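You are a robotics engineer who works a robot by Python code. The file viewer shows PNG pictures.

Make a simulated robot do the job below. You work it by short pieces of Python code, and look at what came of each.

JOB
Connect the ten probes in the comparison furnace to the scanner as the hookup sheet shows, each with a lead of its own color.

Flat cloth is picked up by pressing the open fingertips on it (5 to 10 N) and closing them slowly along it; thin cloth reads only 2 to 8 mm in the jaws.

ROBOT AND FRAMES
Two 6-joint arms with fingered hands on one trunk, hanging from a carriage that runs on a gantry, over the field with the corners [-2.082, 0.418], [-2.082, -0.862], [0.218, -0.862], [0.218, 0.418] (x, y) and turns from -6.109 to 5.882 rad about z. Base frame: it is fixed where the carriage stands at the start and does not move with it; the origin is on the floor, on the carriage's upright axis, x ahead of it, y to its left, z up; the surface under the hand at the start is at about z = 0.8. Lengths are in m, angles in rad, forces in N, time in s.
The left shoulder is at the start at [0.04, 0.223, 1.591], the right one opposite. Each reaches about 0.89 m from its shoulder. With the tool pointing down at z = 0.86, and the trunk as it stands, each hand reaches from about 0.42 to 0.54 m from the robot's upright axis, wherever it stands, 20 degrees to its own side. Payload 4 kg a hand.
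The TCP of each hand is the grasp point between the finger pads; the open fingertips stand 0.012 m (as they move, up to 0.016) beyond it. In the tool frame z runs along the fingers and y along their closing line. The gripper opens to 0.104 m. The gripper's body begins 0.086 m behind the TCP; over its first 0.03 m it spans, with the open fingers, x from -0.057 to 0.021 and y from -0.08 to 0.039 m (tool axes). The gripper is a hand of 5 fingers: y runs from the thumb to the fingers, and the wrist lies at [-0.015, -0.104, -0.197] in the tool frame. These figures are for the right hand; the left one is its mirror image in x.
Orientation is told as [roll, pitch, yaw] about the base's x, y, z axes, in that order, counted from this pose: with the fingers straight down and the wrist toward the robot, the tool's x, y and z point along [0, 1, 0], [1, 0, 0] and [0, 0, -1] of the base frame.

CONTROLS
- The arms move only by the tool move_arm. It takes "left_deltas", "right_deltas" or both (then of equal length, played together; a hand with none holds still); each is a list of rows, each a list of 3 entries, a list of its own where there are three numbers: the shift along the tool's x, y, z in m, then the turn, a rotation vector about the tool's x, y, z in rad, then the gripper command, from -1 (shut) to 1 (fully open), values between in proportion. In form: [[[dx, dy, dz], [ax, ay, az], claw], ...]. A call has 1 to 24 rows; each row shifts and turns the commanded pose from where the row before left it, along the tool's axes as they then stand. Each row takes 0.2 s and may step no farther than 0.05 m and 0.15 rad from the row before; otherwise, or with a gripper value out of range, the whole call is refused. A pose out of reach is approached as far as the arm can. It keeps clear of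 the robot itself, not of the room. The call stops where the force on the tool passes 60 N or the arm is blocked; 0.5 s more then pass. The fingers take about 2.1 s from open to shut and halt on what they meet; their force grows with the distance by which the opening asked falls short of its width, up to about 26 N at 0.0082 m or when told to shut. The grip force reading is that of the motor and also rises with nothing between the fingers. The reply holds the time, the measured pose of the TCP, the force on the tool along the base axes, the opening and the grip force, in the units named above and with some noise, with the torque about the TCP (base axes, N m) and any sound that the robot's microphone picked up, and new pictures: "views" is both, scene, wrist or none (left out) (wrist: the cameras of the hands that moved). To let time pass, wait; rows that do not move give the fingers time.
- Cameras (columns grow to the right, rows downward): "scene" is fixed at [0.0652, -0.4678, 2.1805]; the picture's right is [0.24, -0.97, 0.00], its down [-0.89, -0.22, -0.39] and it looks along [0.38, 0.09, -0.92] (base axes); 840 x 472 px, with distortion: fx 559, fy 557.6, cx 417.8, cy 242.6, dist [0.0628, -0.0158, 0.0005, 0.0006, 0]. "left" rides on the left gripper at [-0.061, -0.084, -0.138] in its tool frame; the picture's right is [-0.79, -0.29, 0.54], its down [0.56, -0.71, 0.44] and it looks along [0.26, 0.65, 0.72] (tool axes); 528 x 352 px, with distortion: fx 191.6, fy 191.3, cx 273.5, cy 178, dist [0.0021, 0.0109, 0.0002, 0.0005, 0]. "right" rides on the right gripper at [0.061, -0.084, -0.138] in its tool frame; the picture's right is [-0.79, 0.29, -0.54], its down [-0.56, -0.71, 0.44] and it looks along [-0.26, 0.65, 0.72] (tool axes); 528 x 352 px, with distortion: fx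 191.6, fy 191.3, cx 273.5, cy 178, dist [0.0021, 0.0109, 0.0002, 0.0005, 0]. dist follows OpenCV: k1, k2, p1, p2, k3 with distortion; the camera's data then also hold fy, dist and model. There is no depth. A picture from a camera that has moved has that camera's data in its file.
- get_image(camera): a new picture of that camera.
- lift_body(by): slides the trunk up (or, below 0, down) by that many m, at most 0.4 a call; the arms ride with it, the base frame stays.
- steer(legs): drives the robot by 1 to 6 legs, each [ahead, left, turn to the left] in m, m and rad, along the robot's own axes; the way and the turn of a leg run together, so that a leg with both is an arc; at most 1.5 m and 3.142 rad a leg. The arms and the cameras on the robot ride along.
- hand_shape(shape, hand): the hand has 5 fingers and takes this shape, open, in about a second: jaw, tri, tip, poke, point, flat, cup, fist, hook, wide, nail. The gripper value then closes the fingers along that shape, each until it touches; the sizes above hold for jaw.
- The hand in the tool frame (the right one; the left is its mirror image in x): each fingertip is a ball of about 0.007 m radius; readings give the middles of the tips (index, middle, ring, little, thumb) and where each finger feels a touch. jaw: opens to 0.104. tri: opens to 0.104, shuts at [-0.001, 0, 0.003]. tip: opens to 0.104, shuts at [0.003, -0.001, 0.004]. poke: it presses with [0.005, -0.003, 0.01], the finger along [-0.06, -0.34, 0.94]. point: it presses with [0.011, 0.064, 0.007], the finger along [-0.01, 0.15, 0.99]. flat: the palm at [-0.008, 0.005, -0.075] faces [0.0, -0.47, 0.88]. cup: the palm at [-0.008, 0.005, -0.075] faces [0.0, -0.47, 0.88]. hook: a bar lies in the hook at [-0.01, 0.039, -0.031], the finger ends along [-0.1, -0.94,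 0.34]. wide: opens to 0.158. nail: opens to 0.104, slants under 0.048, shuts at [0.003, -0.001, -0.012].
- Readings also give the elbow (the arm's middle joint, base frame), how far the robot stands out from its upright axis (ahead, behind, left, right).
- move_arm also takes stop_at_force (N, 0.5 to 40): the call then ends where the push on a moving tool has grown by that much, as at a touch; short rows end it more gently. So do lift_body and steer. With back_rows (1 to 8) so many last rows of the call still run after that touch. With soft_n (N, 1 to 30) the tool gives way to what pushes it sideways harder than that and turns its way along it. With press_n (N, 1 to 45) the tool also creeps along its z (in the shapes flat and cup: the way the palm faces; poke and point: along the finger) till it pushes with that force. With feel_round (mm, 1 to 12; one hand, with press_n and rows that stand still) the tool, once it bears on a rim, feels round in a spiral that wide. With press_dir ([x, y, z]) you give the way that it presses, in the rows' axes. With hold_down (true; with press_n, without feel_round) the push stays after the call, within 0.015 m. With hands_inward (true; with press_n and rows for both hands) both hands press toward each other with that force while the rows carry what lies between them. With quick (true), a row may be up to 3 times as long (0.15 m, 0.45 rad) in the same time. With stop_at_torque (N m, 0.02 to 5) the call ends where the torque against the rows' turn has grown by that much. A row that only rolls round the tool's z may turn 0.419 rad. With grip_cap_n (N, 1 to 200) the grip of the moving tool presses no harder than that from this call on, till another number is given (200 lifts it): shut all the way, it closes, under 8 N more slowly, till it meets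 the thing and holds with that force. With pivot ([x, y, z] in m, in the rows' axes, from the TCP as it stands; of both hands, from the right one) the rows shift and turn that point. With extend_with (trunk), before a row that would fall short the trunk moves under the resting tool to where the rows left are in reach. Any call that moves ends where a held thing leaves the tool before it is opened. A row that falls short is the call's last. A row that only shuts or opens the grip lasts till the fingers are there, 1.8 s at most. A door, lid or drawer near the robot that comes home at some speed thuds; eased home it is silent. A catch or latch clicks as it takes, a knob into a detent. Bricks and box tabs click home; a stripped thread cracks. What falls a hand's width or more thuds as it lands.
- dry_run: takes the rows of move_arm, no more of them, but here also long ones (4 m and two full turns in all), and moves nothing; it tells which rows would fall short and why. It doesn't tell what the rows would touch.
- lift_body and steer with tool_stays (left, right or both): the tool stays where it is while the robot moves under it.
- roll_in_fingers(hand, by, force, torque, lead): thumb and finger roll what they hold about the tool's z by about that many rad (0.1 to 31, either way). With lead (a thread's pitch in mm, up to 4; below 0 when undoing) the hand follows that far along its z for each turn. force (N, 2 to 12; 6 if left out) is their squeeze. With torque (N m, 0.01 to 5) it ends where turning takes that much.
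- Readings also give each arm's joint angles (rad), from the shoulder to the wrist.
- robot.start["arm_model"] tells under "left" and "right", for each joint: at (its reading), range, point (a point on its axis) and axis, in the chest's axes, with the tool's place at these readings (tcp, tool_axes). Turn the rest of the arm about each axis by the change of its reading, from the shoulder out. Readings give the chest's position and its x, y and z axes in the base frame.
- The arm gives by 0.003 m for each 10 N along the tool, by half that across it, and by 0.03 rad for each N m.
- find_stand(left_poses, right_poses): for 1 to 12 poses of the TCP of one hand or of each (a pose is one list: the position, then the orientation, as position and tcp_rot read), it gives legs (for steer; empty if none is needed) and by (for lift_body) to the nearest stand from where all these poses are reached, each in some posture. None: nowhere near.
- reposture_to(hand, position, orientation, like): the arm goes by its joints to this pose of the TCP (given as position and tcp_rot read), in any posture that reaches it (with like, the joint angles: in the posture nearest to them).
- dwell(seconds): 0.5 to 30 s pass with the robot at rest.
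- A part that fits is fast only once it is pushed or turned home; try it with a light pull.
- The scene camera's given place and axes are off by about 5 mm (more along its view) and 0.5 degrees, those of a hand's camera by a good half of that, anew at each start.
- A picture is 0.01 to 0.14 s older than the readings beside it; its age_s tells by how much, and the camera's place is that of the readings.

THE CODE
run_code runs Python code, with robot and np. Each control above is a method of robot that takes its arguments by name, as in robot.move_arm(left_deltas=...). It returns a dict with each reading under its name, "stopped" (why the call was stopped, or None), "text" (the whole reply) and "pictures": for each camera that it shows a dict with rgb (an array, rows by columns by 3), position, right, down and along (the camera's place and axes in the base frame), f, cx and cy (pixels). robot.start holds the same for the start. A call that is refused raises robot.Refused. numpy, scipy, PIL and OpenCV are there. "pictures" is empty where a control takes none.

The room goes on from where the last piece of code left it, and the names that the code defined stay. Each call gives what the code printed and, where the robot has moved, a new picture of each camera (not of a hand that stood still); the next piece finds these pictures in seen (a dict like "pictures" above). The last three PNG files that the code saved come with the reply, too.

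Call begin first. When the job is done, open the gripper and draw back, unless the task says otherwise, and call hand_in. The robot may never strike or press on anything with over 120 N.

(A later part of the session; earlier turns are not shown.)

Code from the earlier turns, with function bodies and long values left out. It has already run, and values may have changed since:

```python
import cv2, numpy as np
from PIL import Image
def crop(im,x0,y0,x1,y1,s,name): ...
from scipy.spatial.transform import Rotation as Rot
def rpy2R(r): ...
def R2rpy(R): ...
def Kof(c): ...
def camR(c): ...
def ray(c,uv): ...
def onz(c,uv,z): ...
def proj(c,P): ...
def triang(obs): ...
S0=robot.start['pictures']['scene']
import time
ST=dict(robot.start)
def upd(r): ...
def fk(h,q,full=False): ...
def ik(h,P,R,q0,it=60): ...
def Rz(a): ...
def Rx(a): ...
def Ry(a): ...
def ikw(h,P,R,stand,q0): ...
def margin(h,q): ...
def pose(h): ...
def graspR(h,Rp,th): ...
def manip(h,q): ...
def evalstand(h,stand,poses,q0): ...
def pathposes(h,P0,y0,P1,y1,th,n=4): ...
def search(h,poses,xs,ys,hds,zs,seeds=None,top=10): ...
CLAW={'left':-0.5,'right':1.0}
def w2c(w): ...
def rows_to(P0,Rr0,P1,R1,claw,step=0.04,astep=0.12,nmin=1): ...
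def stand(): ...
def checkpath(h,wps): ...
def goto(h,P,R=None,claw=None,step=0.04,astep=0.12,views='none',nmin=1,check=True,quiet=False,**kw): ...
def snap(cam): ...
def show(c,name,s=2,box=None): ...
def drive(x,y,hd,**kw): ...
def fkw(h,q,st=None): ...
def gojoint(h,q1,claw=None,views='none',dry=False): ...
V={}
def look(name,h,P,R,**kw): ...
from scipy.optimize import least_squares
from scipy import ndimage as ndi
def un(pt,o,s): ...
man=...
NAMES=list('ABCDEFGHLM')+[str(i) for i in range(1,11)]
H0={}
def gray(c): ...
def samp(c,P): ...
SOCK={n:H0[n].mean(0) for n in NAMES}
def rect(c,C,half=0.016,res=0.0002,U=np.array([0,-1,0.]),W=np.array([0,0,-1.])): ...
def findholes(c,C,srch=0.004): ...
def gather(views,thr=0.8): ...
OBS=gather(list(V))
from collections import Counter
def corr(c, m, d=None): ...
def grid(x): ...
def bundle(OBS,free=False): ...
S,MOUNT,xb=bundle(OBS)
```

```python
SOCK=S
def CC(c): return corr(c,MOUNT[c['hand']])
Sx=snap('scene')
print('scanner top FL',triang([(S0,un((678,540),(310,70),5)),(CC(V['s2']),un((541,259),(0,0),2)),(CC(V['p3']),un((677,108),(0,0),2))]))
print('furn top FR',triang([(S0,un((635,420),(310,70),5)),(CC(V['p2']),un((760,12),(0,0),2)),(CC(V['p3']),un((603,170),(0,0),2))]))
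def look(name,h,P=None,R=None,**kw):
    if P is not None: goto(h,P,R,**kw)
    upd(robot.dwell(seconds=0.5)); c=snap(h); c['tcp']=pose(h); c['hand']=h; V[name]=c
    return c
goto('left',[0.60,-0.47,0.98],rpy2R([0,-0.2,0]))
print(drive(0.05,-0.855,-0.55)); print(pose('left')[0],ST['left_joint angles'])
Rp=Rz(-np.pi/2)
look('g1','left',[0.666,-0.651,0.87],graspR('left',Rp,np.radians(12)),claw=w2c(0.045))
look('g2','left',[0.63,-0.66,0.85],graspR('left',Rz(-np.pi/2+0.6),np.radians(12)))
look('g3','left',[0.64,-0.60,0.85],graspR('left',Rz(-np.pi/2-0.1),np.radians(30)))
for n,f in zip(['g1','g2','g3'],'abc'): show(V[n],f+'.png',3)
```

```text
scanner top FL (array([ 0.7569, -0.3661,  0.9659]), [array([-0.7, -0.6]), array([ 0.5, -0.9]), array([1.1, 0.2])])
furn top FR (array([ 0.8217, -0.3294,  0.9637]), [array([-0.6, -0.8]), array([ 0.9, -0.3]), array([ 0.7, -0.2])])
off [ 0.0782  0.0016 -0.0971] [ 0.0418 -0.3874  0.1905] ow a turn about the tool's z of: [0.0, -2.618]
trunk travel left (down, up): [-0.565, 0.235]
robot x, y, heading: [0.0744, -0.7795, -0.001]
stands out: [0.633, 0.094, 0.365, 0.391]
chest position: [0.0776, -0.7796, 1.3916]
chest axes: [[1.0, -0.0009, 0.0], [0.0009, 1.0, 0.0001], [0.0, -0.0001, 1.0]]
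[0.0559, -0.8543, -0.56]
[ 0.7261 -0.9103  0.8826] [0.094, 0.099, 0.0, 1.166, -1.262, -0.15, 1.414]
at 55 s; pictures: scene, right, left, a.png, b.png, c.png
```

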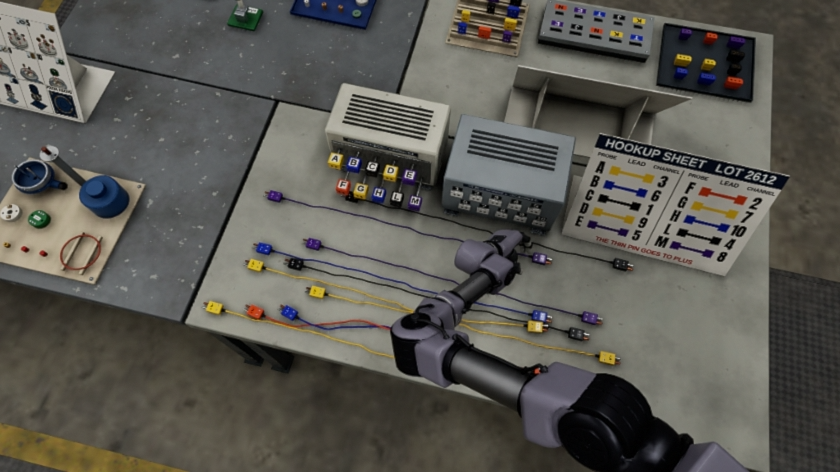

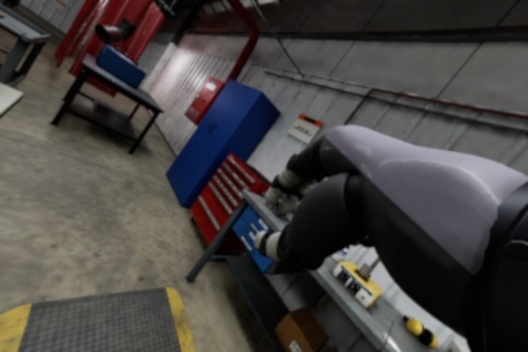

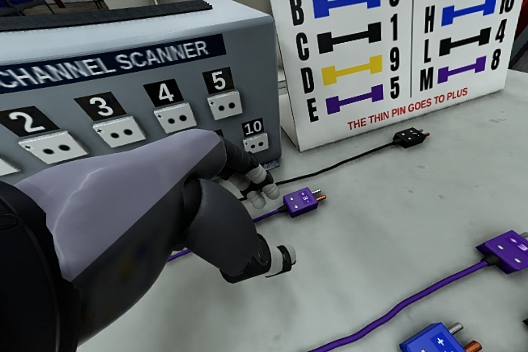

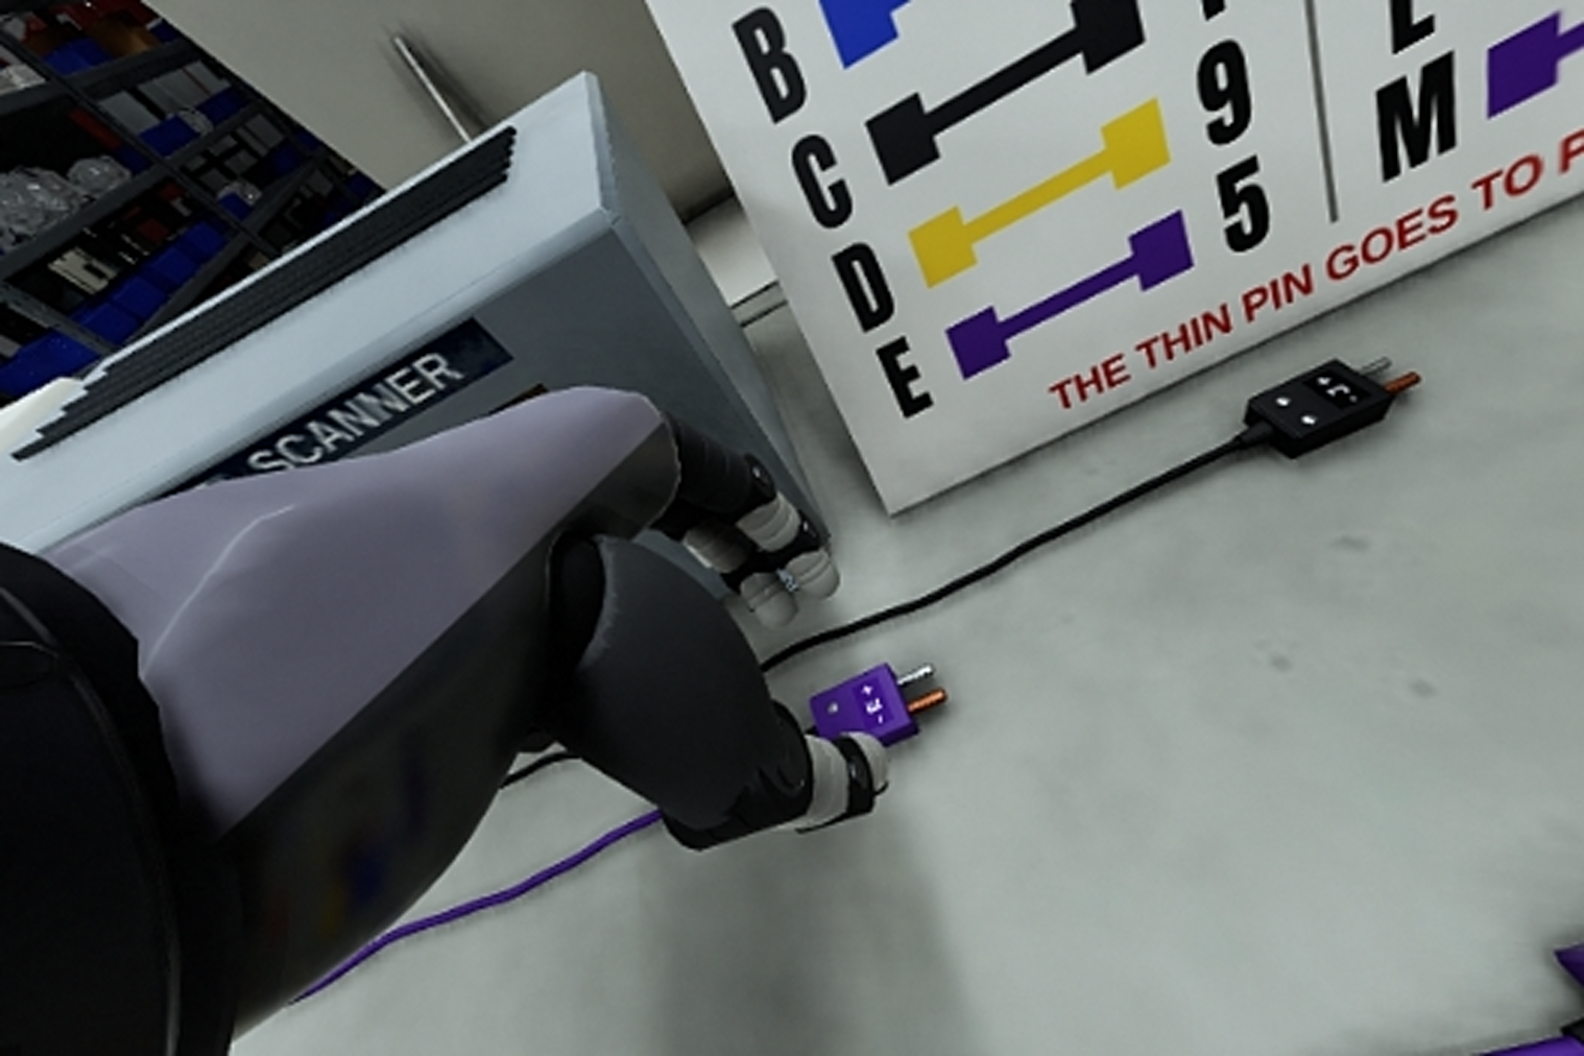

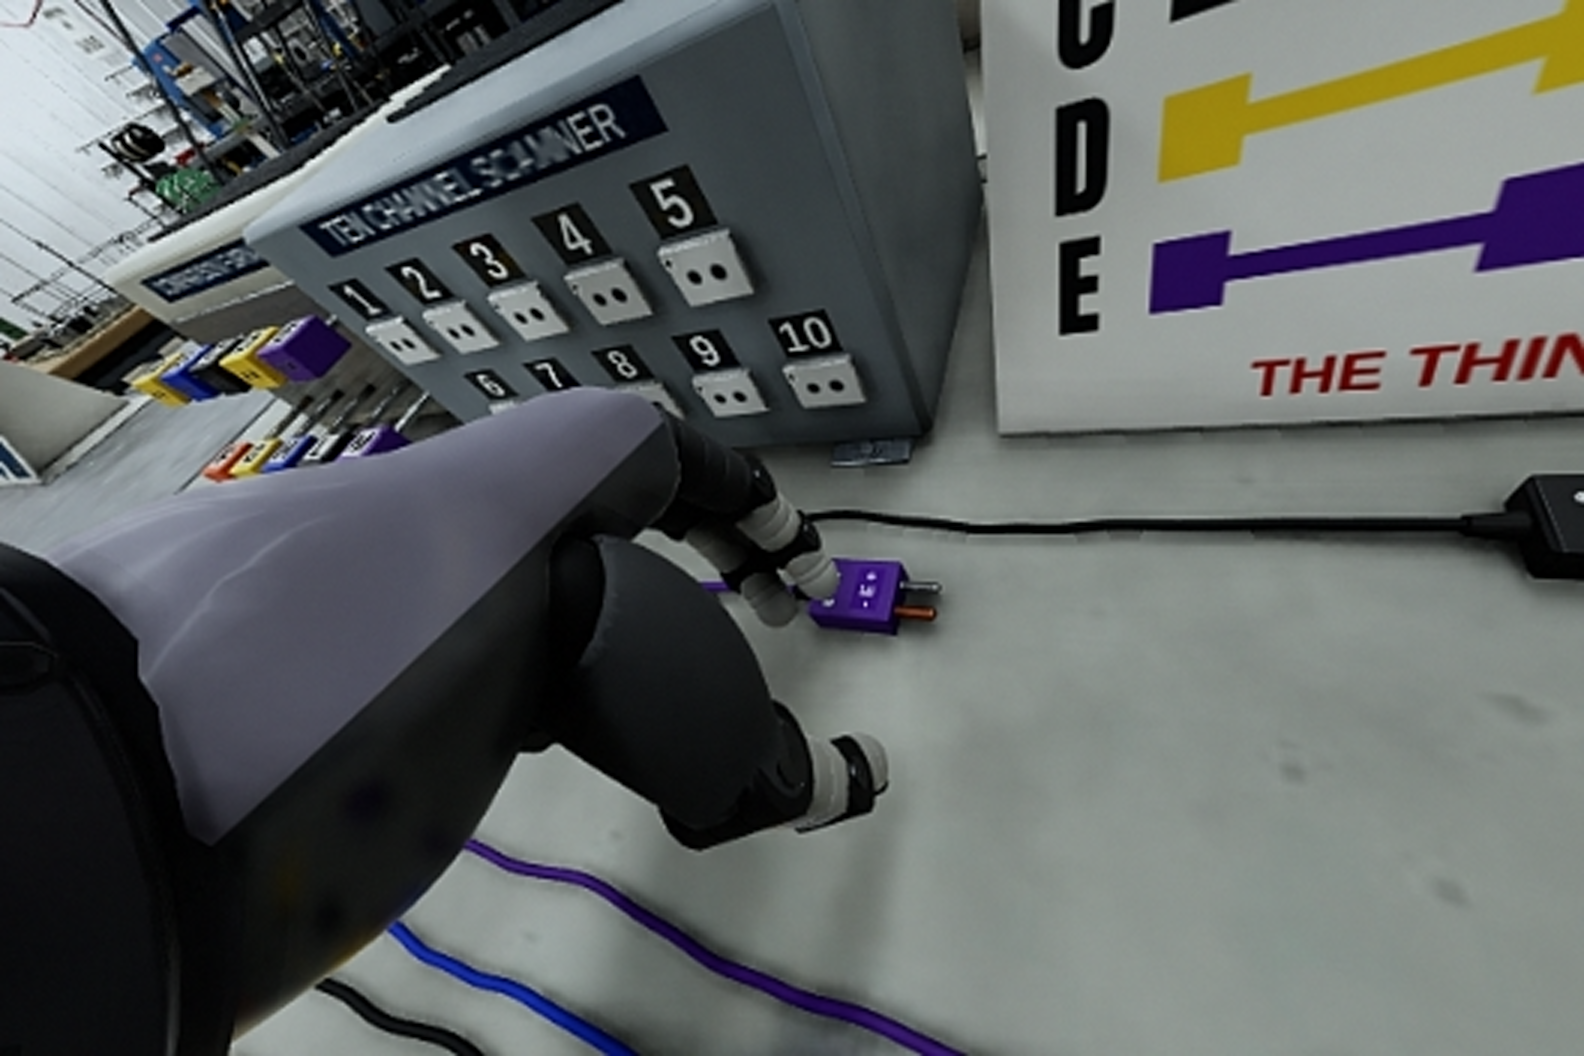

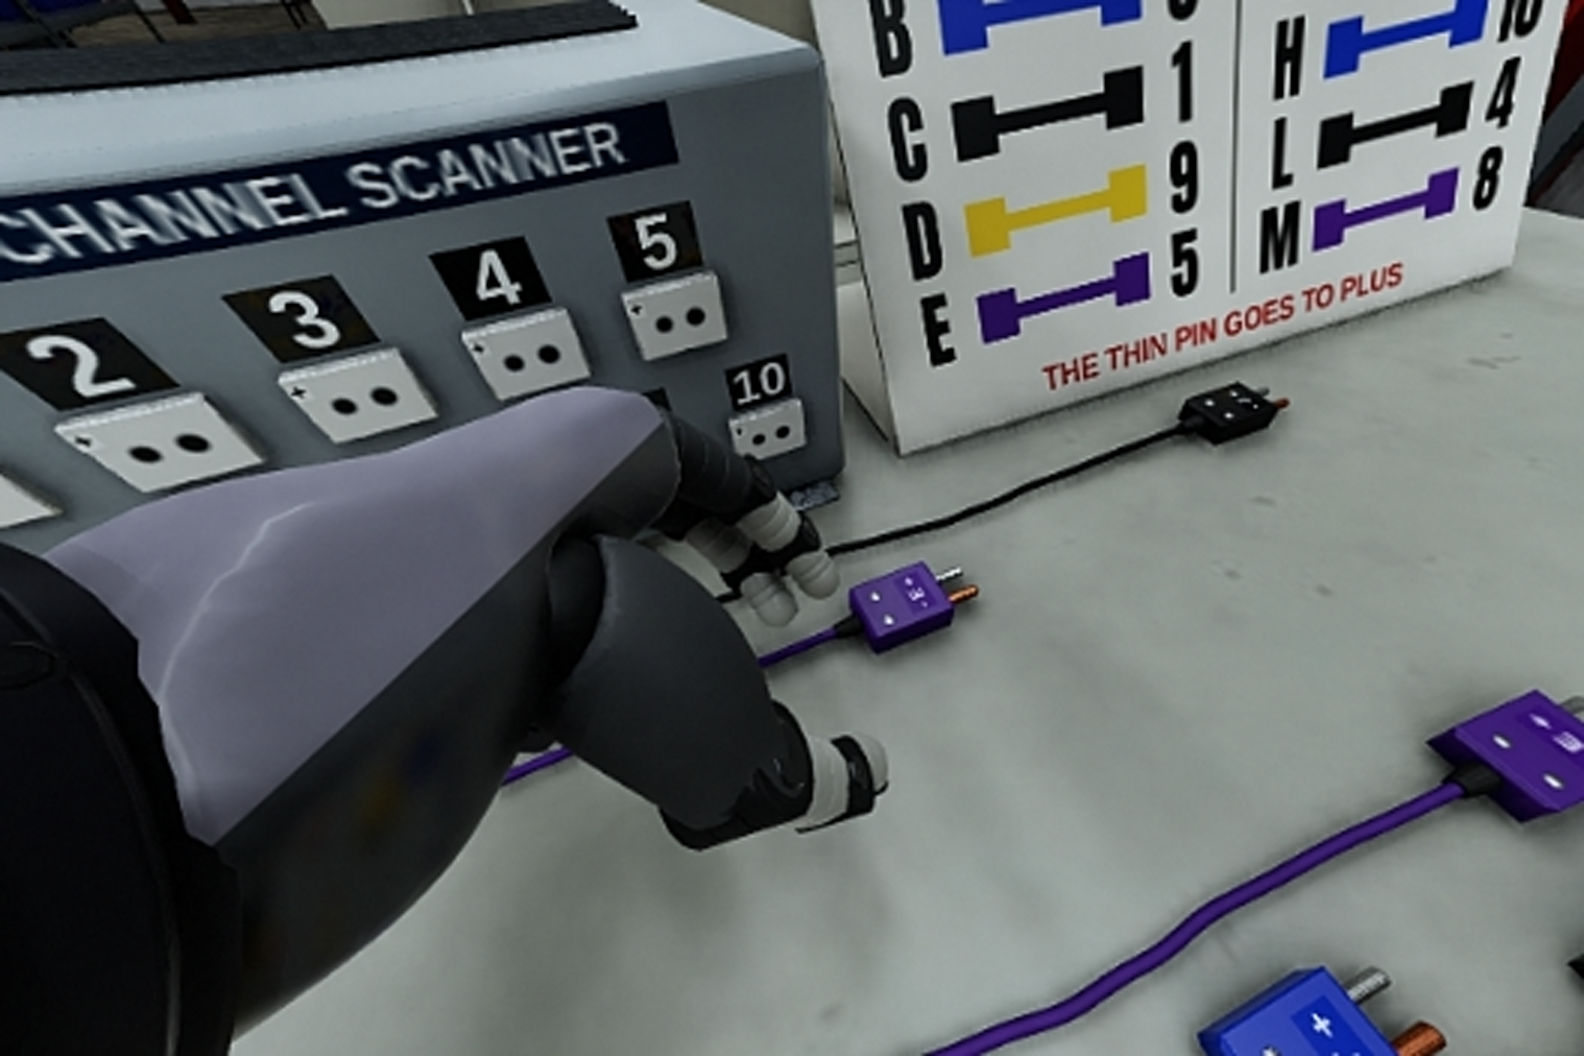

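```python
def goto(h,P,R=None,claw=None,step=0.04,astep=0.12,views='none',nmin=1,check=True,quiet=False,tol=0.008,**kw):
    P0,Rr0=pose(h);P=np.array(P,float)
    if R is None: R=Rr0
    if claw is None: claw=CLAW[h]
    if check:
        w,q=checkpath(h,[(P,R)])
        if w[2]>0.003 or w[1]<0.025: raise Exception(f'IK path fails {w} {q}')
    CLAW[h]=claw
    rows=rows_to(P0,Rr0,P,R,claw,step,astep,nmin)
    for i in range(0,len(rows),24):
        last=i+24>=len(rows)
        a={h+'_deltas':rows[i:i+24]}
        if last and views!='none': a['views']=views
        r=upd(robot.move_arm(**a,**kw))
        if r['stopped']:
            if not quiet: raise Exception('STOPPED '+str(r['stopped'])+'\n'+r['text'])
            return r
    P2,R2=pose(h)
    e=P2-P;ea=Rot.from_matrix(R2@R.T).as_rotvec()
    if (np.linalg.norm(e)>tol or np.linalg.norm(ea)>0.05) and not quiet: raise Exception(f'off {e} {ea}\n'+r['text'])
    return r
Sn=snap('scene')
d=np.abs(cv2.GaussianBlur(Sn['rgb'].astype(np.float32),(0,0),1)-cv2.GaussianBlur(S0['rgb'].astype(np.float32),(0,0),1)).max(2)
Image.fromarray(np.clip(d*4,0,255).astype(np.uint8)).save('a.png')
OBS=gather(list(V));S,MOUNT,xb=bundle(OBS);SOCK=S
g={n:CC(V[n]) for n in ['g1','g2','g3']}
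def T3(**k): return triang([(g[n],un(p,(0,0),3)) for n,p in k.items()])
print('FL',T3(g1=(888,662),g2=(901,560),g3=(925,562)))
print('FR',T3(g1=(913,722),g2=(891,617),g3=(951,608)))
print('RL',T3(g1=(810,703),g3=(849,590)))
print('RR',T3(g2=(811,613),g3=(873,642)))
print('FRb',T3(g1=(918,735),g2=(895,634),g3=(951,621)))
print('RRb',T3(g2=(822,628),g3=(877,654)))
print('cu',T3(g1=(946,696),g2=(936,612),g3=(977,591)))
print('ag',T3(g1=(933,670),g2=(942,587),g3=(961,571)))
```

```text
rms px 0.07788841865876403 max 0.4090781005867825
grid [ 0.7573 -0.0681  0.9022  0.0005  0.7535 -0.3984  0.9022 -0.0001 -0.0401] 
sd [0.0005 0.0005 0.0008 0.0016 0.0005 0.0006 0.0008 0.0015 0.0002 0.0007 0.0007 0.0005 0.0014 0.0012 0.0009 0.003  0.003  0.003  0.006  0.006  0.006 ]
{'left': array([ 0.0026, -0.0006,  0.0005,  0.0011,  0.0004, -0.0007]), 'right': array([ 0.,  0.,  0., -0., -0.,  0.])}
{'g2': [-0.2, 0.0, 0.0, -0.1, 0.2, 1.1], 'g3': [0.1, -0.1, 0.2, 0.5, -0.8, -0.9], 'p1': [-0.2, -0.1, -0.0, -0.7, 0.6, -1.1], 'p2': [-0.1, -0.0, -0.2, 1.3, 0.8, -0.2], 'p3': [-0.0, 0.1, 0.1, -0.0, -0.8, -0.1], 'p4': [0.1, -0.1, 0.1, -0.4, -1.0, 0.3], 's1': [0.5, 0.1, -0.1, -0.0, -0.4, 2.0], 's2': [0.2, -0.1, -0.8, -0.4, 1.0, -0.8], 's3': [0.1, 0.2, -0.1, 0.5, 0.0, 0.3], 's4': [-0.8, -0.0, 0.3, 0.1, -0.4, -0.0]}
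FL (array([ 0.6856, -0.6628,  0.809 ]), [array([ 0.1, -0.1]), array([-0.1,  1. ]), array([-0.4, -0.7])])
FR (array([ 0.6626, -0.6622,  0.8052]), [array([-0.2, -0.9]), array([-0.3,  1.2]), array([-0.2, -0.3])])
RL (array([ 0.6839, -0.628 ,  0.81  ]), [array([-0.2, -0.2]), array([0.1, 0.2])])
RR (array([ 0.6628, -0.6278,  0.8037]), [array([0. , 0.6]), array([-0.3, -0.5])])
FRb (array([ 0.66  , -0.6618,  0.798 ]), [array([ 0.2, -1.1]), array([-0.6,  0.3]), array([0.1, 0.4])])
RRb (array([ 0.6614, -0.6293,  0.7943]), [array([0., 0.]), array([-0., -0.])])
cu (array([ 0.6676, -0.6776,  0.8016]), [array([ 0.1, -1. ]), array([-0.5,  1.4]), array([-0.4, -0.5])])
ag (array([ 0.6794, -0.6776,  0.8006]), [array([ 0.3, -0.9]), array([-0.6,  0.9]), array([-0.2, -0.1])])
at 55 s; pictures: a.png
```

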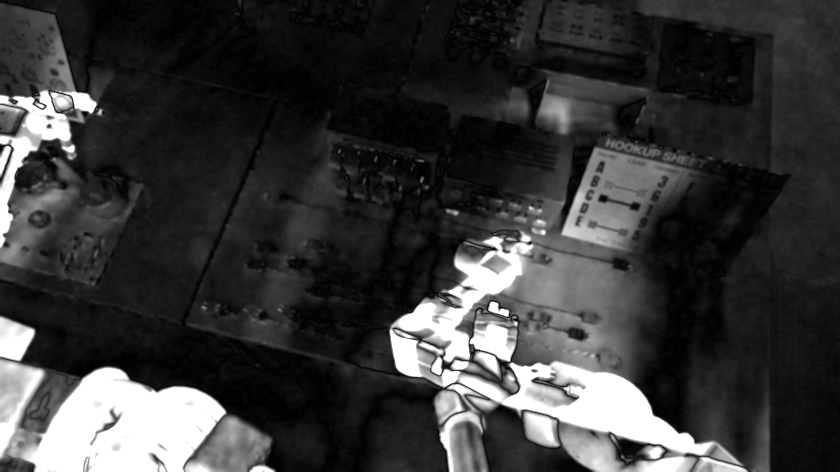

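```python
from scipy.special import erf
DIM=dict(L=0.035,W=0.0254,H=0.0127,pin=0.015)
ang=np.linspace(0,2*np.pi,12,endpoint=False)
def circ(x,y,r): return np.c_[np.full(12,x),y+r*np.cos(ang),r*np.sin(ang)]
def plugparts(D):
    a,b,c=D['L']/2,D['W']/2,D['H']/2
    F=[((0,0,1),[(a,b,c),(a,-b,c),(-a,-b,c),(-a,b,c)]),((0,0,-1),[(a,b,-c),(a,-b,-c),(-a,-b,-c),(-a,b,-c)]),
       ((1,0,0),[(a,b,c),(a,-b,c),(a,-b,-c),(a,b,-c)]),((-1,0,0),[(-a,b,c),(-a,-b,c),(-a,-b,-c),(-a,b,-c)]),
       ((0,1,0),[(a,b,c),(-a,b,c),(-a,b,-c),(a,b,-c)]),((0,-1,0),[(a,-b,c),(-a,-b,c),(-a,-b,-c),(a,-b,-c)])]
    F=[(np.array(n,float),np.array(p)) for n,p in F]
    thin=np.r_[circ(a,0.00555,0.002),circ(a+D['pin']-0.001,0.00555,0.002),circ(a+D['pin'],0.00555,0.0012)]
    thick=np.r_[circ(a,-0.00555,0.0024),circ(a+D['pin']-0.001,-0.00555,0.0024),circ(a+D['pin'],-0.00555,0.0015)]
    rel=np.r_[circ(-a,0,0.004),circ(-a-0.011,0,0.0025)]
    return F,thin,thick,rel
def fproj(c,P):
    if 'Rc' not in c or c.get('Rc_id') is not c['along']: c['Rc']=camR(c);c['Rc_id']=c['along']
    Q=(P-c['position'])@c['Rc'];x=Q[:,0]/Q[:,2];y=Q[:,1]/Q[:,2];r2=x*x+y*y;k1,k2,p1,p2,k3=c['dist']
    s=1+k1*r2+k2*r2*r2
    return np.c_[c['f']*(x*s+2*p1*x*y+p2*(r2+2*x*x))+c['cx'],c['fy']*(y*s+p1*(r2+2*y*y)+2*p2*x*y)+c['cy']]
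def cover(uv,px,sig):
    hl=uv[cv2.convexHull(uv.astype(np.float32),returnPoints=False)[:,0]]
    if len(hl)<3: return np.zeros(len(px))
    e=np.roll(hl,-1,0)-hl;ln=np.linalg.norm(e,axis=1);k=ln>1e-6
    n=np.c_[-e[k,1],e[k,0]]/ln[k,None];off=(n*hl[k]).sum(1)
    if (n@hl.mean(0)-off).mean()<0: n=-n;off=-off
    sd=(px@n.T-off).min(1)
    return 0.5*(1+erf(sd/(sig*1.4142)))
def layers(c,P,R,D,px,sig):
    F,thin,thick,rel=plugparts(D);T=lambda X:fproj(c,X@R.T+P)
    cl=R.T@(c['position']-P)
    fa=np.array([cover(T(p),px,sig) if (cl-p[0])@n>0 else np.zeros(len(px)) for n,p in F])
    body=cover(T(np.r_[F[0][1],F[1][1]]),px,sig)
    fa=fa/(fa.sum(0)+1e-6)*body
    ex=[cover(T(X),px,sig) for X in (thin,thick,rel)]
    front=[cl[0]>D['L']/2,cl[0]>D['L']/2,cl[0]<-D['L']/2]
    for i in range(3):
        if front[i]: fa=fa*(1-ex[i])
        else: ex[i]=ex[i]*(1-body)
    if cl[1]<0: ex[0]=ex[0]*(1-ex[1])
    else: ex[1]=ex[1]*(1-ex[0])
    A=np.r_[fa,ex].T
    return A,np.clip(1-A.sum(1),0,1)
SIG={'left':0.55,'right':1.2}
HM={}
def region(c,P,R,D,pad,mask=None):
    F,thin,thick,rel=plugparts(D);uv=fproj(c,np.r_[F[0][1],F[1][1],thin,thick]@R.T+P)
    m=np.zeros(c['rgb'].shape[:2],np.uint8);cv2.fillConvexPoly(m,cv2.convexHull(np.round(uv).astype(np.int32)),1)
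    m=cv2.dilate(m,cv2.getStructuringElement(cv2.MORPH_ELLIPSE,(2*pad+1,2*pad+1)))
    if mask is not None: m[mask>0]=0
    yy,xx=np.nonzero(m);return np.c_[xx,yy].astype(float),c['rgb'][yy,xx].astype(float)
def design(c,P,R,D,px,sig):
    A,b=layers(c,P,R,D,px,sig);u=(px-px.mean(0))/20
    return np.c_[A,b,b*u[:,0],b*u[:,1]]
def solvecol(A,I,w): 
    Aw=A*w[:,None];return np.linalg.solve(Aw.T@A+1e-3*np.eye(A.shape[1]),Aw.T@I)
def fitplug(views,build,x0,sd,masks=None,sched=((2.0,7),(1.0,5),(0,4),(0,4)),verbose=False):
    # views: corrected cameras; build(x,k)->(P,R,D) in the base frame for view k; sd: prior sd per parameter
    x=np.array(x0,float);sd=np.array(sd,float);x0=x.copy()
    for extra,pad in sched:
        dat=[]
        for k,c in enumerate(views):
            c2=dict(c)
            if extra: c2['rgb']=cv2.GaussianBlur(c['rgb'].astype(np.float32),(0,0),extra)
            px,I=region(c2,*build(x,k),pad,None if masks is None else masks[k])
            dat.append((c,px,I,np.hypot(SIG[c['hand']],extra),np.ones(len(px))))
        for it in range(6):
            Js=[];rs=[];nd=[]
            for k,(c,px,I,sig,w) in enumerate(dat):
                A=design(c,*build(x,k),px,sig)
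                for _ in range(2):
                    col=solvecol(A,I,w);r=I-A@col;w=1/(1+(r**2).sum(1)/35**2)
                nd.append((c,px,I,sig,w));sw=np.sqrt(w)[:,None]
                J=[]
                for i in range(len(x)):
                    dx=np.zeros(len(x));dx[i]=min(sd[i]*0.02,2e-3)
                    A2=design(c,*build(x+dx,k),px,sig);r2=I-A2@solvecol(A2,I,w);r1=I-A@solvecol(A,I,w)
                    J.append(((r2-r1)*sw).ravel()/dx[i])
                Js.append(np.array(J).T);rs.append((r1*sw).ravel())
            dat=nd;J=np.concatenate(Js)/40;r=np.concatenate(rs)/40
            Hh=J.T@J+np.diag(1/sd**2);st=-np.linalg.solve(Hh,J.T@r+(x-x0)/sd**2);x=x+st
            if np.abs(st/sd).max()<0.003: break
    return x,np.sqrt(np.diag(np.linalg.inv(Hh))),np.sqrt((r**2).mean())*40
def overlay(c,items,s=8,half=34,center=None,extra=None):
    P,R=items[0][:2];ce=fproj(c,(np.array(P)+R[:,0]*0.008)[None])[0] if center is None else np.array(center)
    M=np.array([[s,0,-s*(ce[0]-half)],[0,s,-s*(ce[1]-half)]])
    im=cv2.warpAffine(c['rgb'],M,(2*half*s,2*half*s),flags=cv2.INTER_CUBIC)
    tr=lambda uv:np.round((uv@M[:,:2].T+M[:,2])*16).astype(np.int32)
    for it in items:
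        P,R=it[:2];F,thin,thick,rel=plugparts(it[2] if len(it)>2 else DIM);cl=R.T@(c['position']-P)
        for n,p in F:
            if (cl-p[0])@n>0: cv2.polylines(im,[tr(fproj(c,p@R.T+P))],True,(0,255,0),1,cv2.LINE_AA,4)
        for X in (thin,thick): cv2.polylines(im,[cv2.convexHull(tr(fproj(c,X@R.T+P)))],True,(0,255,255),1,cv2.LINE_AA,4)
    for X in (extra or []): cv2.polylines(im,[tr(fproj(c,X))],True,(255,0,255),1,cv2.LINE_AA,4)
    return im
def save(ims,name): Image.fromarray(np.concatenate(ims,1)).save(name)
# rough mask of the left hand (opening 45 mm)
def polymask(polys,dil=2):
    m=np.zeros((352,528),np.uint8)
    for p in polys: cv2.fillPoly(m,[np.round(np.array(p)).astype(np.int32)],1)
    return cv2.dilate(m,np.ones((2*dil+1,2*dil+1),np.uint8))
HM['left45']=polymask([np.array([(0,540),(590,385),(670,410),(760,460),(838,560),(838,592),(812,598),(795,615),(770,628),(745,610),(775,700),(808,735),(870,730),(890,770),(870,810),(700,850),(660,815),(560,740),(240,1056),(0,1056)])/3])
gs=[CC(V[n]) for n in ['g1','g2','g3']]
def b(x,k): return np.array(x[:3]),Rz(x[3]),dict(L=x[4],W=x[5],H=x[6],pin=x[7])
t0=time.time()
x,s,rms=fitplug(gs,b,[0.673,-0.645,0.801,-np.pi/2,0.035,0.0254,0.0127,0.015],[0.01,0.01,0.01,0.2,0.003,0.003,0.003,0.003],[HM['left45']]*3)
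print(x,s,rms,time.time()-t0)
save([overlay(c,[b(x,0)],s=7) for c in gs],'a.png')
```

```text
[ 0.6737 -0.6452  0.8    -1.6437  0.0345  0.0248  0.0163  0.0144] [0.0001 0.0001 0.0002 0.0029 0.0001 0.0001 0.0003 0.0002] 11.201872310246097 1.2388861179351807
at 55 s; pictures: a.png
```

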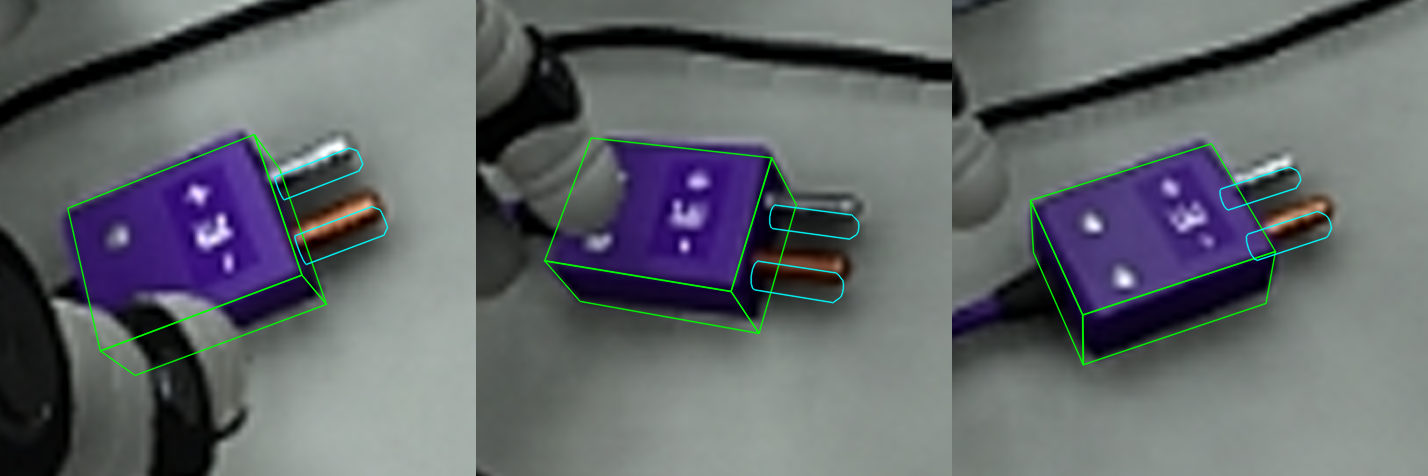

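```python
def feat(c,black=False):
    im=c['rgb'].astype(np.float32);R_,G_,B_=im[...,0],im[...,1],im[...,2];I=im.max(2)
    f=np.stack([(R_-G_)*1.5,(B_-(R_+G_)/2)*1.0,np.minimum(I,70)*(1.8 if black else 0.5)],-1)
    if not black:
        f[...,:2]*= (120/(I+30))[...,None]
    c2=dict(c);c2['rgb']=f;c2['raw']=c['rgb'];return c2
x,s,rms=fitplug([feat(c) for c in gs],b,[0.673,-0.645,0.801,-np.pi/2,0.035,0.0254,0.0127,0.015],[0.01,0.01,0.01,0.2,0.003,0.003,0.003,0.003],[HM['left45']]*3)
print(x,s,rms)
save([overlay(c,[b(x,0)],s=7) for c in gs],'a.png')
def b4(x,k): return np.array(x[:3]),Rz(x[3]),DIM
x,s,rms=fitplug([feat(c) for c in gs],b4,[0.673,-0.645,0.801,-np.pi/2],[0.01,0.01,0.01,0.2],[HM['left45']]*3)
print(x,s,rms)
ims=[overlay(c,[b4(x,0)],s=7) for c in gs]
x,s,rms=fitplug([feat(c,True) for c in (gs[0],gs[2])],b4,[0.71,-0.85,0.801,-np.pi/2],[0.02,0.02,0.01,0.2],sched=((4,14),(2.0,7),(1.0,5),(0,4),(0,4)))
print(x,s,rms)
save(ims,'b.png');save([overlay(c,[b4(x,0)],s=7) for c in (gs[0],gs[2])],'c.png')
```

```text
[ 0.6737 -0.6447  0.8023 -1.5784  0.0359  0.0261  0.0111  0.0147] [0.0002 0.0002 0.0004 0.0051 0.0003 0.0003 0.0007 0.0003] 5.032290115888411
[ 0.6737 -0.6449  0.8023 -1.5771] [0.0002 0.0001 0.0003 0.005 ] 5.065821559902897
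[ 0.7095 -0.8539  0.8005 -1.5866] [0.0002 0.0003 0.0003 0.005 ] 7.243215096813852
at 55 s; pictures: a.png, b.png, c.png
```

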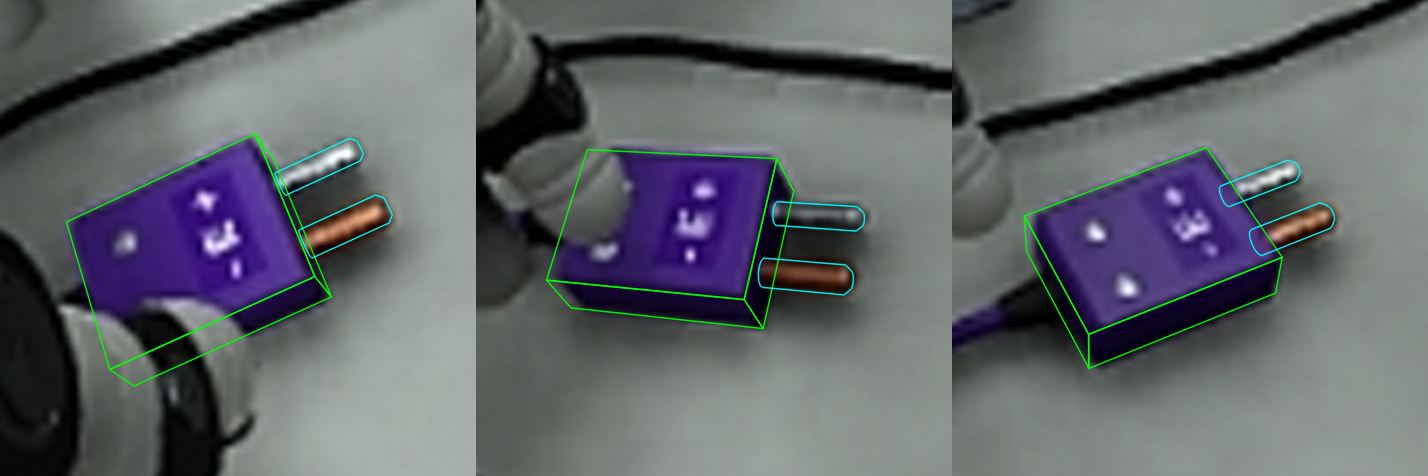

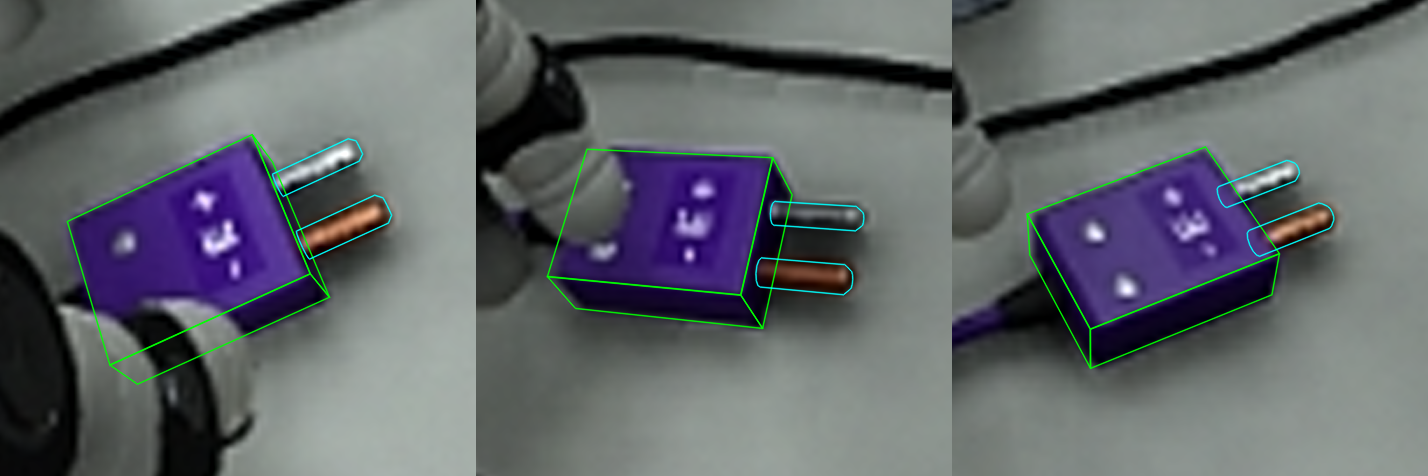

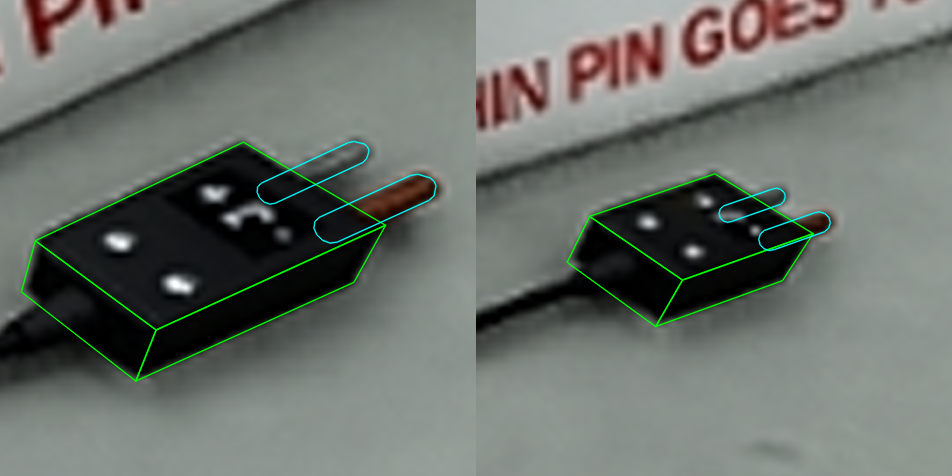

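```python
g={n:CC(V[n]) for n in ['g1','g2','g3']}
BL=T3(g1=(891,516),g2=(1000,434),g3=(900,457));print('BL',BL)
print('BR',triang([(g['g3'],un((1512,268),(0,0),3)),(S0,un((875,779),(550,120),5))]),onz(g['g3'],un((1512,268),(0,0),3),BL[0][2]))
# left edge, higher up: intersect rays with the plane y = BL.y
for c,uv in [(g['g1'],un((648,0),(0,0),3)),(g['g2'],un((981,0),(0,0),3)),(g['g3'],un((810,0),(0,0),3)),(S0,un((249,66),(550,120),5))]:
    d=ray(c,uv);print(c['position']+d*(BL[0][1]-c['position'][1])/d[1])
for px in [(1100,426),(1300,420),(1580,410)]: print(onz(g['g2'],un(px,(0,0),3),BL[0][2]))
print(ST['left_fingertips'],ST['left_grip_width'])
```

```text
BL (array([ 0.7597, -0.6907,  0.7976]), [array([ 0.1, -0.1]), array([-0.1,  0.5]), array([-0.2, -0.3])])
BR (array([ 0.7406, -1.1174,  0.7967]), [array([1. , 0.7]), array([ 0. , -0.8])]) [ 0.7425 -1.1166  0.7976]
[ 0.7427 -0.6907  0.998 ]
[ 0.8502 -0.6907  0.9236]
[ 0.848  -0.6907  0.9667]
[ 0.8659 -0.6907  1.113 ]
[ 0.7616 -0.7306  0.7976]
[ 0.7583 -0.7948  0.7976]
[ 0.7549 -0.8576  0.7976]
[[-0.0084, 0.0294, 0.0036], [0.0105, 0.0303, 0.0041], [0.0263, -0.0079, -0.0546], [0.0425, -0.0107, -0.0622], [-0.0002, -0.0293, 0.0028]] 0.0448
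at 55 s; pictures: none, as the robot has not moved
```

```python
ZP=0.8015
TH=np.radians(10)
def settle(h,P,R,n=2,tolp=0.0006,**kw):
    for i in range(n):
        p,r=pose(h)
        if np.linalg.norm(p-P)<tolp and Rot.from_matrix(r@R.T).magnitude()<0.006: break
        goto(h,P,R,check=False,nmin=2,**kw)
    p,r=pose(h);return p-P,Rot.from_matrix(r@R.T).as_rotvec()
def tips(h):
    p,r=pose(h);return np.array(ST[h+'_fingertips'])@r.T+p
def b3(x,k): return np.array(x[:3]),Rz(x[3]),DIM
def locate(names,P,yaw,black=False,masks=None,coarse=True,zsd=0.0005,fn='a.png'):
    cs=[CC(V[n]) for n in names]
    sch=((4,14),(2.0,7),(1.0,5),(0,4),(0,4)) if coarse else ((2.0,7),(1.0,5),(0,4),(0,4))
    x,s,rms=fitplug([feat(c,black) for c in cs],b3,[P[0],P[1],ZP,yaw],[0.015,0.015,zsd,0.2],masks,sched=sch)
    if fn: save([overlay(c,[b3(x,0)],s=6,half=40) for c in cs],fn)
    print('plug',x,'rms',round(rms,1));return x
def graspP(x,dz,delta=0.002): return np.array([x[0],x[1],dz])-Rz(x[3])[:,0]*delta
h='left'
xp=np.array([0.7095,-0.8539,0.8015,-1.5866])
goto(h,[0.64,-0.62,0.90],graspR(h,Rz(xp[3]),TH))
goto(h,[0.69,-0.80,0.88],graspR(h,Rz(xp[3]),TH))
look('k1',h,[0.700,-0.825,0.85],graspR(h,Rz(xp[3]),TH))
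xp=locate(['k1'],xp,xp[3],True,[HM['left45']])
print(ST['left_joint angles'])
```

```text
plug [ 0.7081 -0.8523  0.8018 -1.5991] rms 8.0
[0.117, 0.182, 0.0, 1.449, -0.04, -0.932, 0.658]
at 59 s; pictures: scene, left, a.png
```

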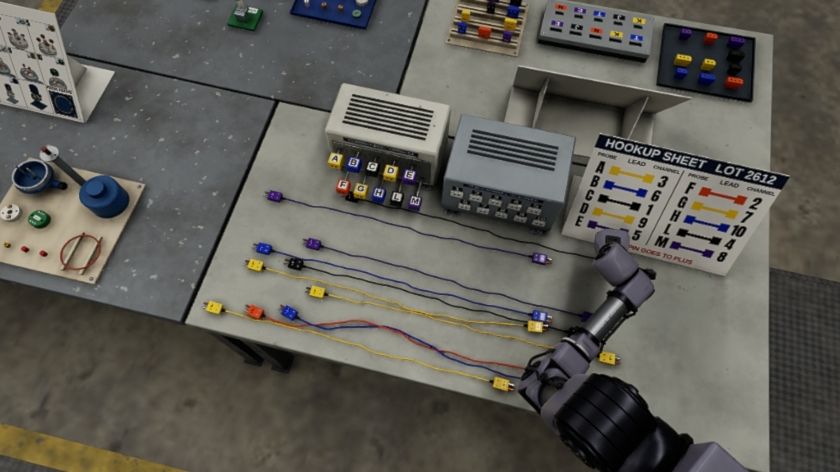

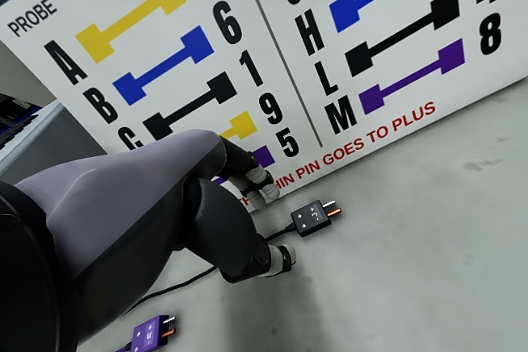

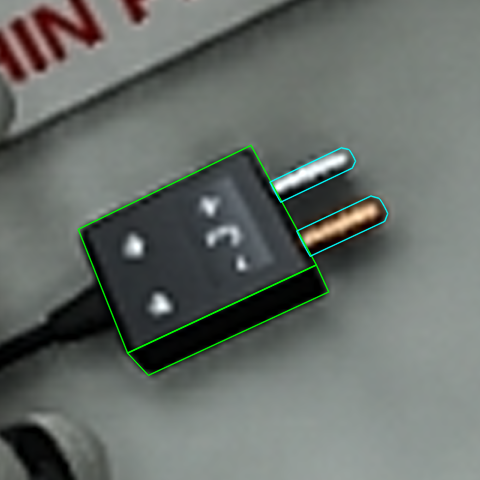

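```python
Rg=graspR(h,Rz(xp[3]),TH)
goto(h,graspP(xp,0.825),Rg,claw=w2c(0.038),step=0.015)
print(settle(h,graspP(xp,0.825),Rg))
r=goto(h,graspP(xp,0.804),Rg,step=0.002,stop_at_force=2.5,quiet=True,views='wrist')
print(r['text']);print(tips(h))
show(r['pictures']['left'],'a.png',8,(220,160,340,290))
```

```text
(array([-0.0003, -0.0008, -0.0004]), array([-0.0004,  0.003 , -0.0037]))
time: 63.6
left_position: [0.709, -0.8489, 0.8137]
left_tcp_rot: [-0.171, -0.008, -0.029]
left_ft_force: [0.0, 0.4, 2.3]
left_ft_torque: [0.05, 0.0, -0.01]
left_grip_width: 0.0383
left_grip_force: 0.0
left_shape: tri
left_fingertips: [[-0.008, 0.026, 0.0038], [0.01, 0.0253, 0.0038], [0.0263, -0.0079, -0.0546], [0.0425, -0.0107, -0.0622], [0.0006, -0.0273, 0.0035]]
left_touch: [-, [0.0136, 0.0233, 0.012], -, -, -]
left_joint angles: [0.195, 0.12, 0.0, 1.236, -0.115, -0.792, 0.654]
left_elbow: [0.3075, -0.7025, 1.0612]
right_position: [0.3435, -1.4281, 1.1582]
right_tcp_rot: [-0.006, -0.766, -0.603]
right_ft_force: [0.0, 0.1, -0.9]
right_ft_torque: [0.01, -0.02, 0.01]
right_grip_width: 0.026
right_grip_force: 0.0
right_shape: tri
right_fingertips: [[0.0069, 0.0203, 0.0032], [-0.0101, 0.0197, 0.003], [-0.0258, -0.007, -0.055], [-0.0416, -0.009, -0.0613], [0.0004, -0.0203, 0.003]]
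right_joint angles: [-0.007, 0.29, 0.0, 2.197, -0.003, -0.785, 0.291]
right_elbow: [-0.0581, -1.159, 1.0651]
left joints allow a turn about the tool's z of: [1.571, -1.571]
trunk travel left (down, up): [-0.565, 0.235]
robot x, y, heading: [0.0559, -0.8543, -0.56]
stands out: [0.603, 0.094, 0.429, 0.391]
chest position: [0.0536, -0.8559, 1.3915]
chest axes: [[0.848, -0.53, 0.0001], [0.53, 0.848, 0.0001], [-0.0001, 0.0, 1.0]]
stopped in row 9 (left hand): the force on the tool changed by as much as was asked; the commanded pose now lies on the row's line, as far along as the tool got
[[ 0.7348 -0.8582  0.8115]
 [ 0.7346 -0.8404  0.8085]
 [ 0.7017 -0.8135  0.863 ]
 [ 0.6994 -0.7961  0.8677]
 [ 0.6817 -0.8481  0.8099]]
at 64 s; pictures: scene, left, a.png
```

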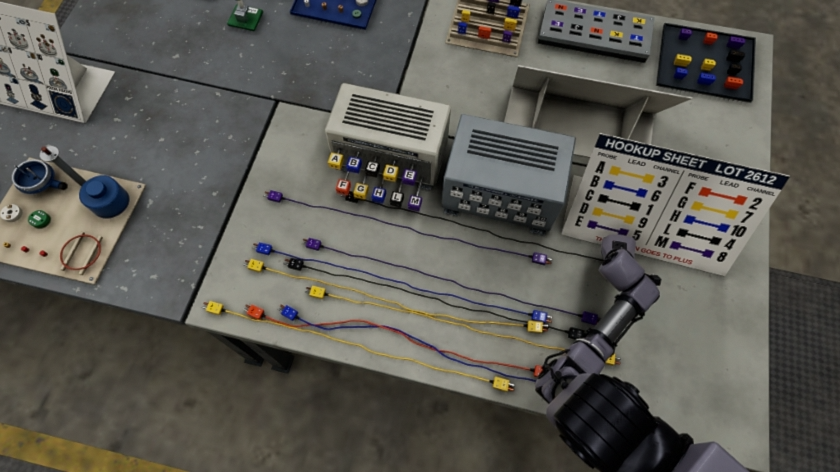

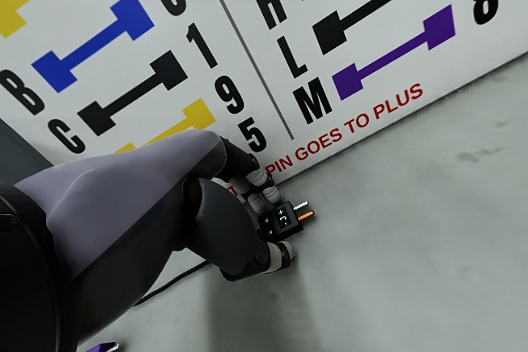

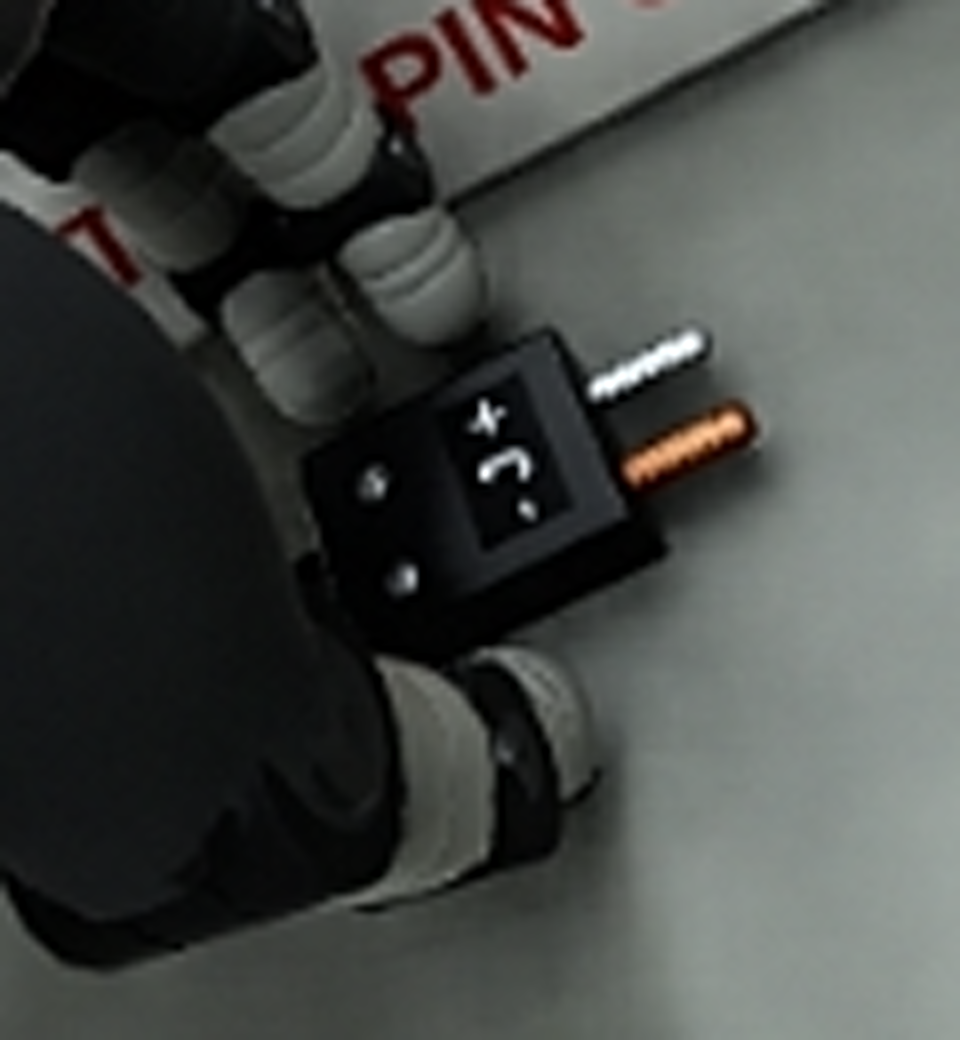

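```python
look('k2',h)
xq=locate(['k2'],xp,xp[3],True,[HM['left45']],coarse=False,fn=None)
xq=locate(['k1','k2','g1','g3'],xp,xp[3],True,[HM['left45']]*4,coarse=False,zsd=0.01,fn=None)
def grip(h,claw,n=1,**kw):
    CLAW[h]=claw
    return upd(robot.move_arm(**{h+'_deltas':[[[0,0,0],[0,0,0],float(claw)]]*n},**kw))
def brief(h):
    print(h,'pos',ST[h+'_position'],'rot',ST[h+'_tcp_rot'],'F',ST[h+'_ft_force'],'T',ST[h+'_ft_torque'],'w',ST[h+'_grip_width'],'gf',ST[h+'_grip_force'])
    print('  tips',[ST[h+'_fingertips'][i] for i in (0,1,4)],[l for l in ST['text'].split('\n') if l.startswith(h+'_touch') or 'sound' in l or 'mean force' in l and l.startswith(h)])
r=grip(h,-1,2);brief(h)
look('k3',h)
save([overlay(CC(V[n]),[b3(xq,0)],s=8,half=40) for n in ['k2','k3']],'a.png')
```

```text
plug [ 0.7086 -0.8508  0.8016 -1.5888] rms 10.7
plug [ 0.7079 -0.8516  0.8028 -1.587 ] rms 8.9
left pos [0.7085, -0.8505, 0.8129] rot [-0.172, -0.007, -0.031] F [-1.5, -0.5, 1.7] T [0.02, -0.04, -0.01] w 0.0188 gf 25.9
  tips [[-0.0063, 0.0153, 0.0047], [0.0104, 0.0163, 0.0036], [-0.0003, -0.0179, 0.002]] ['left_mean force: [0.31, 0.08, 2.04]', 'left_touch: [[-0.0069, 0.0119, 0.004], [0.0102, 0.0126, 0.0039], -, -, [0.0, -0.0127, 0.0018]]']
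at 67 s; pictures: scene, left, a.png
```

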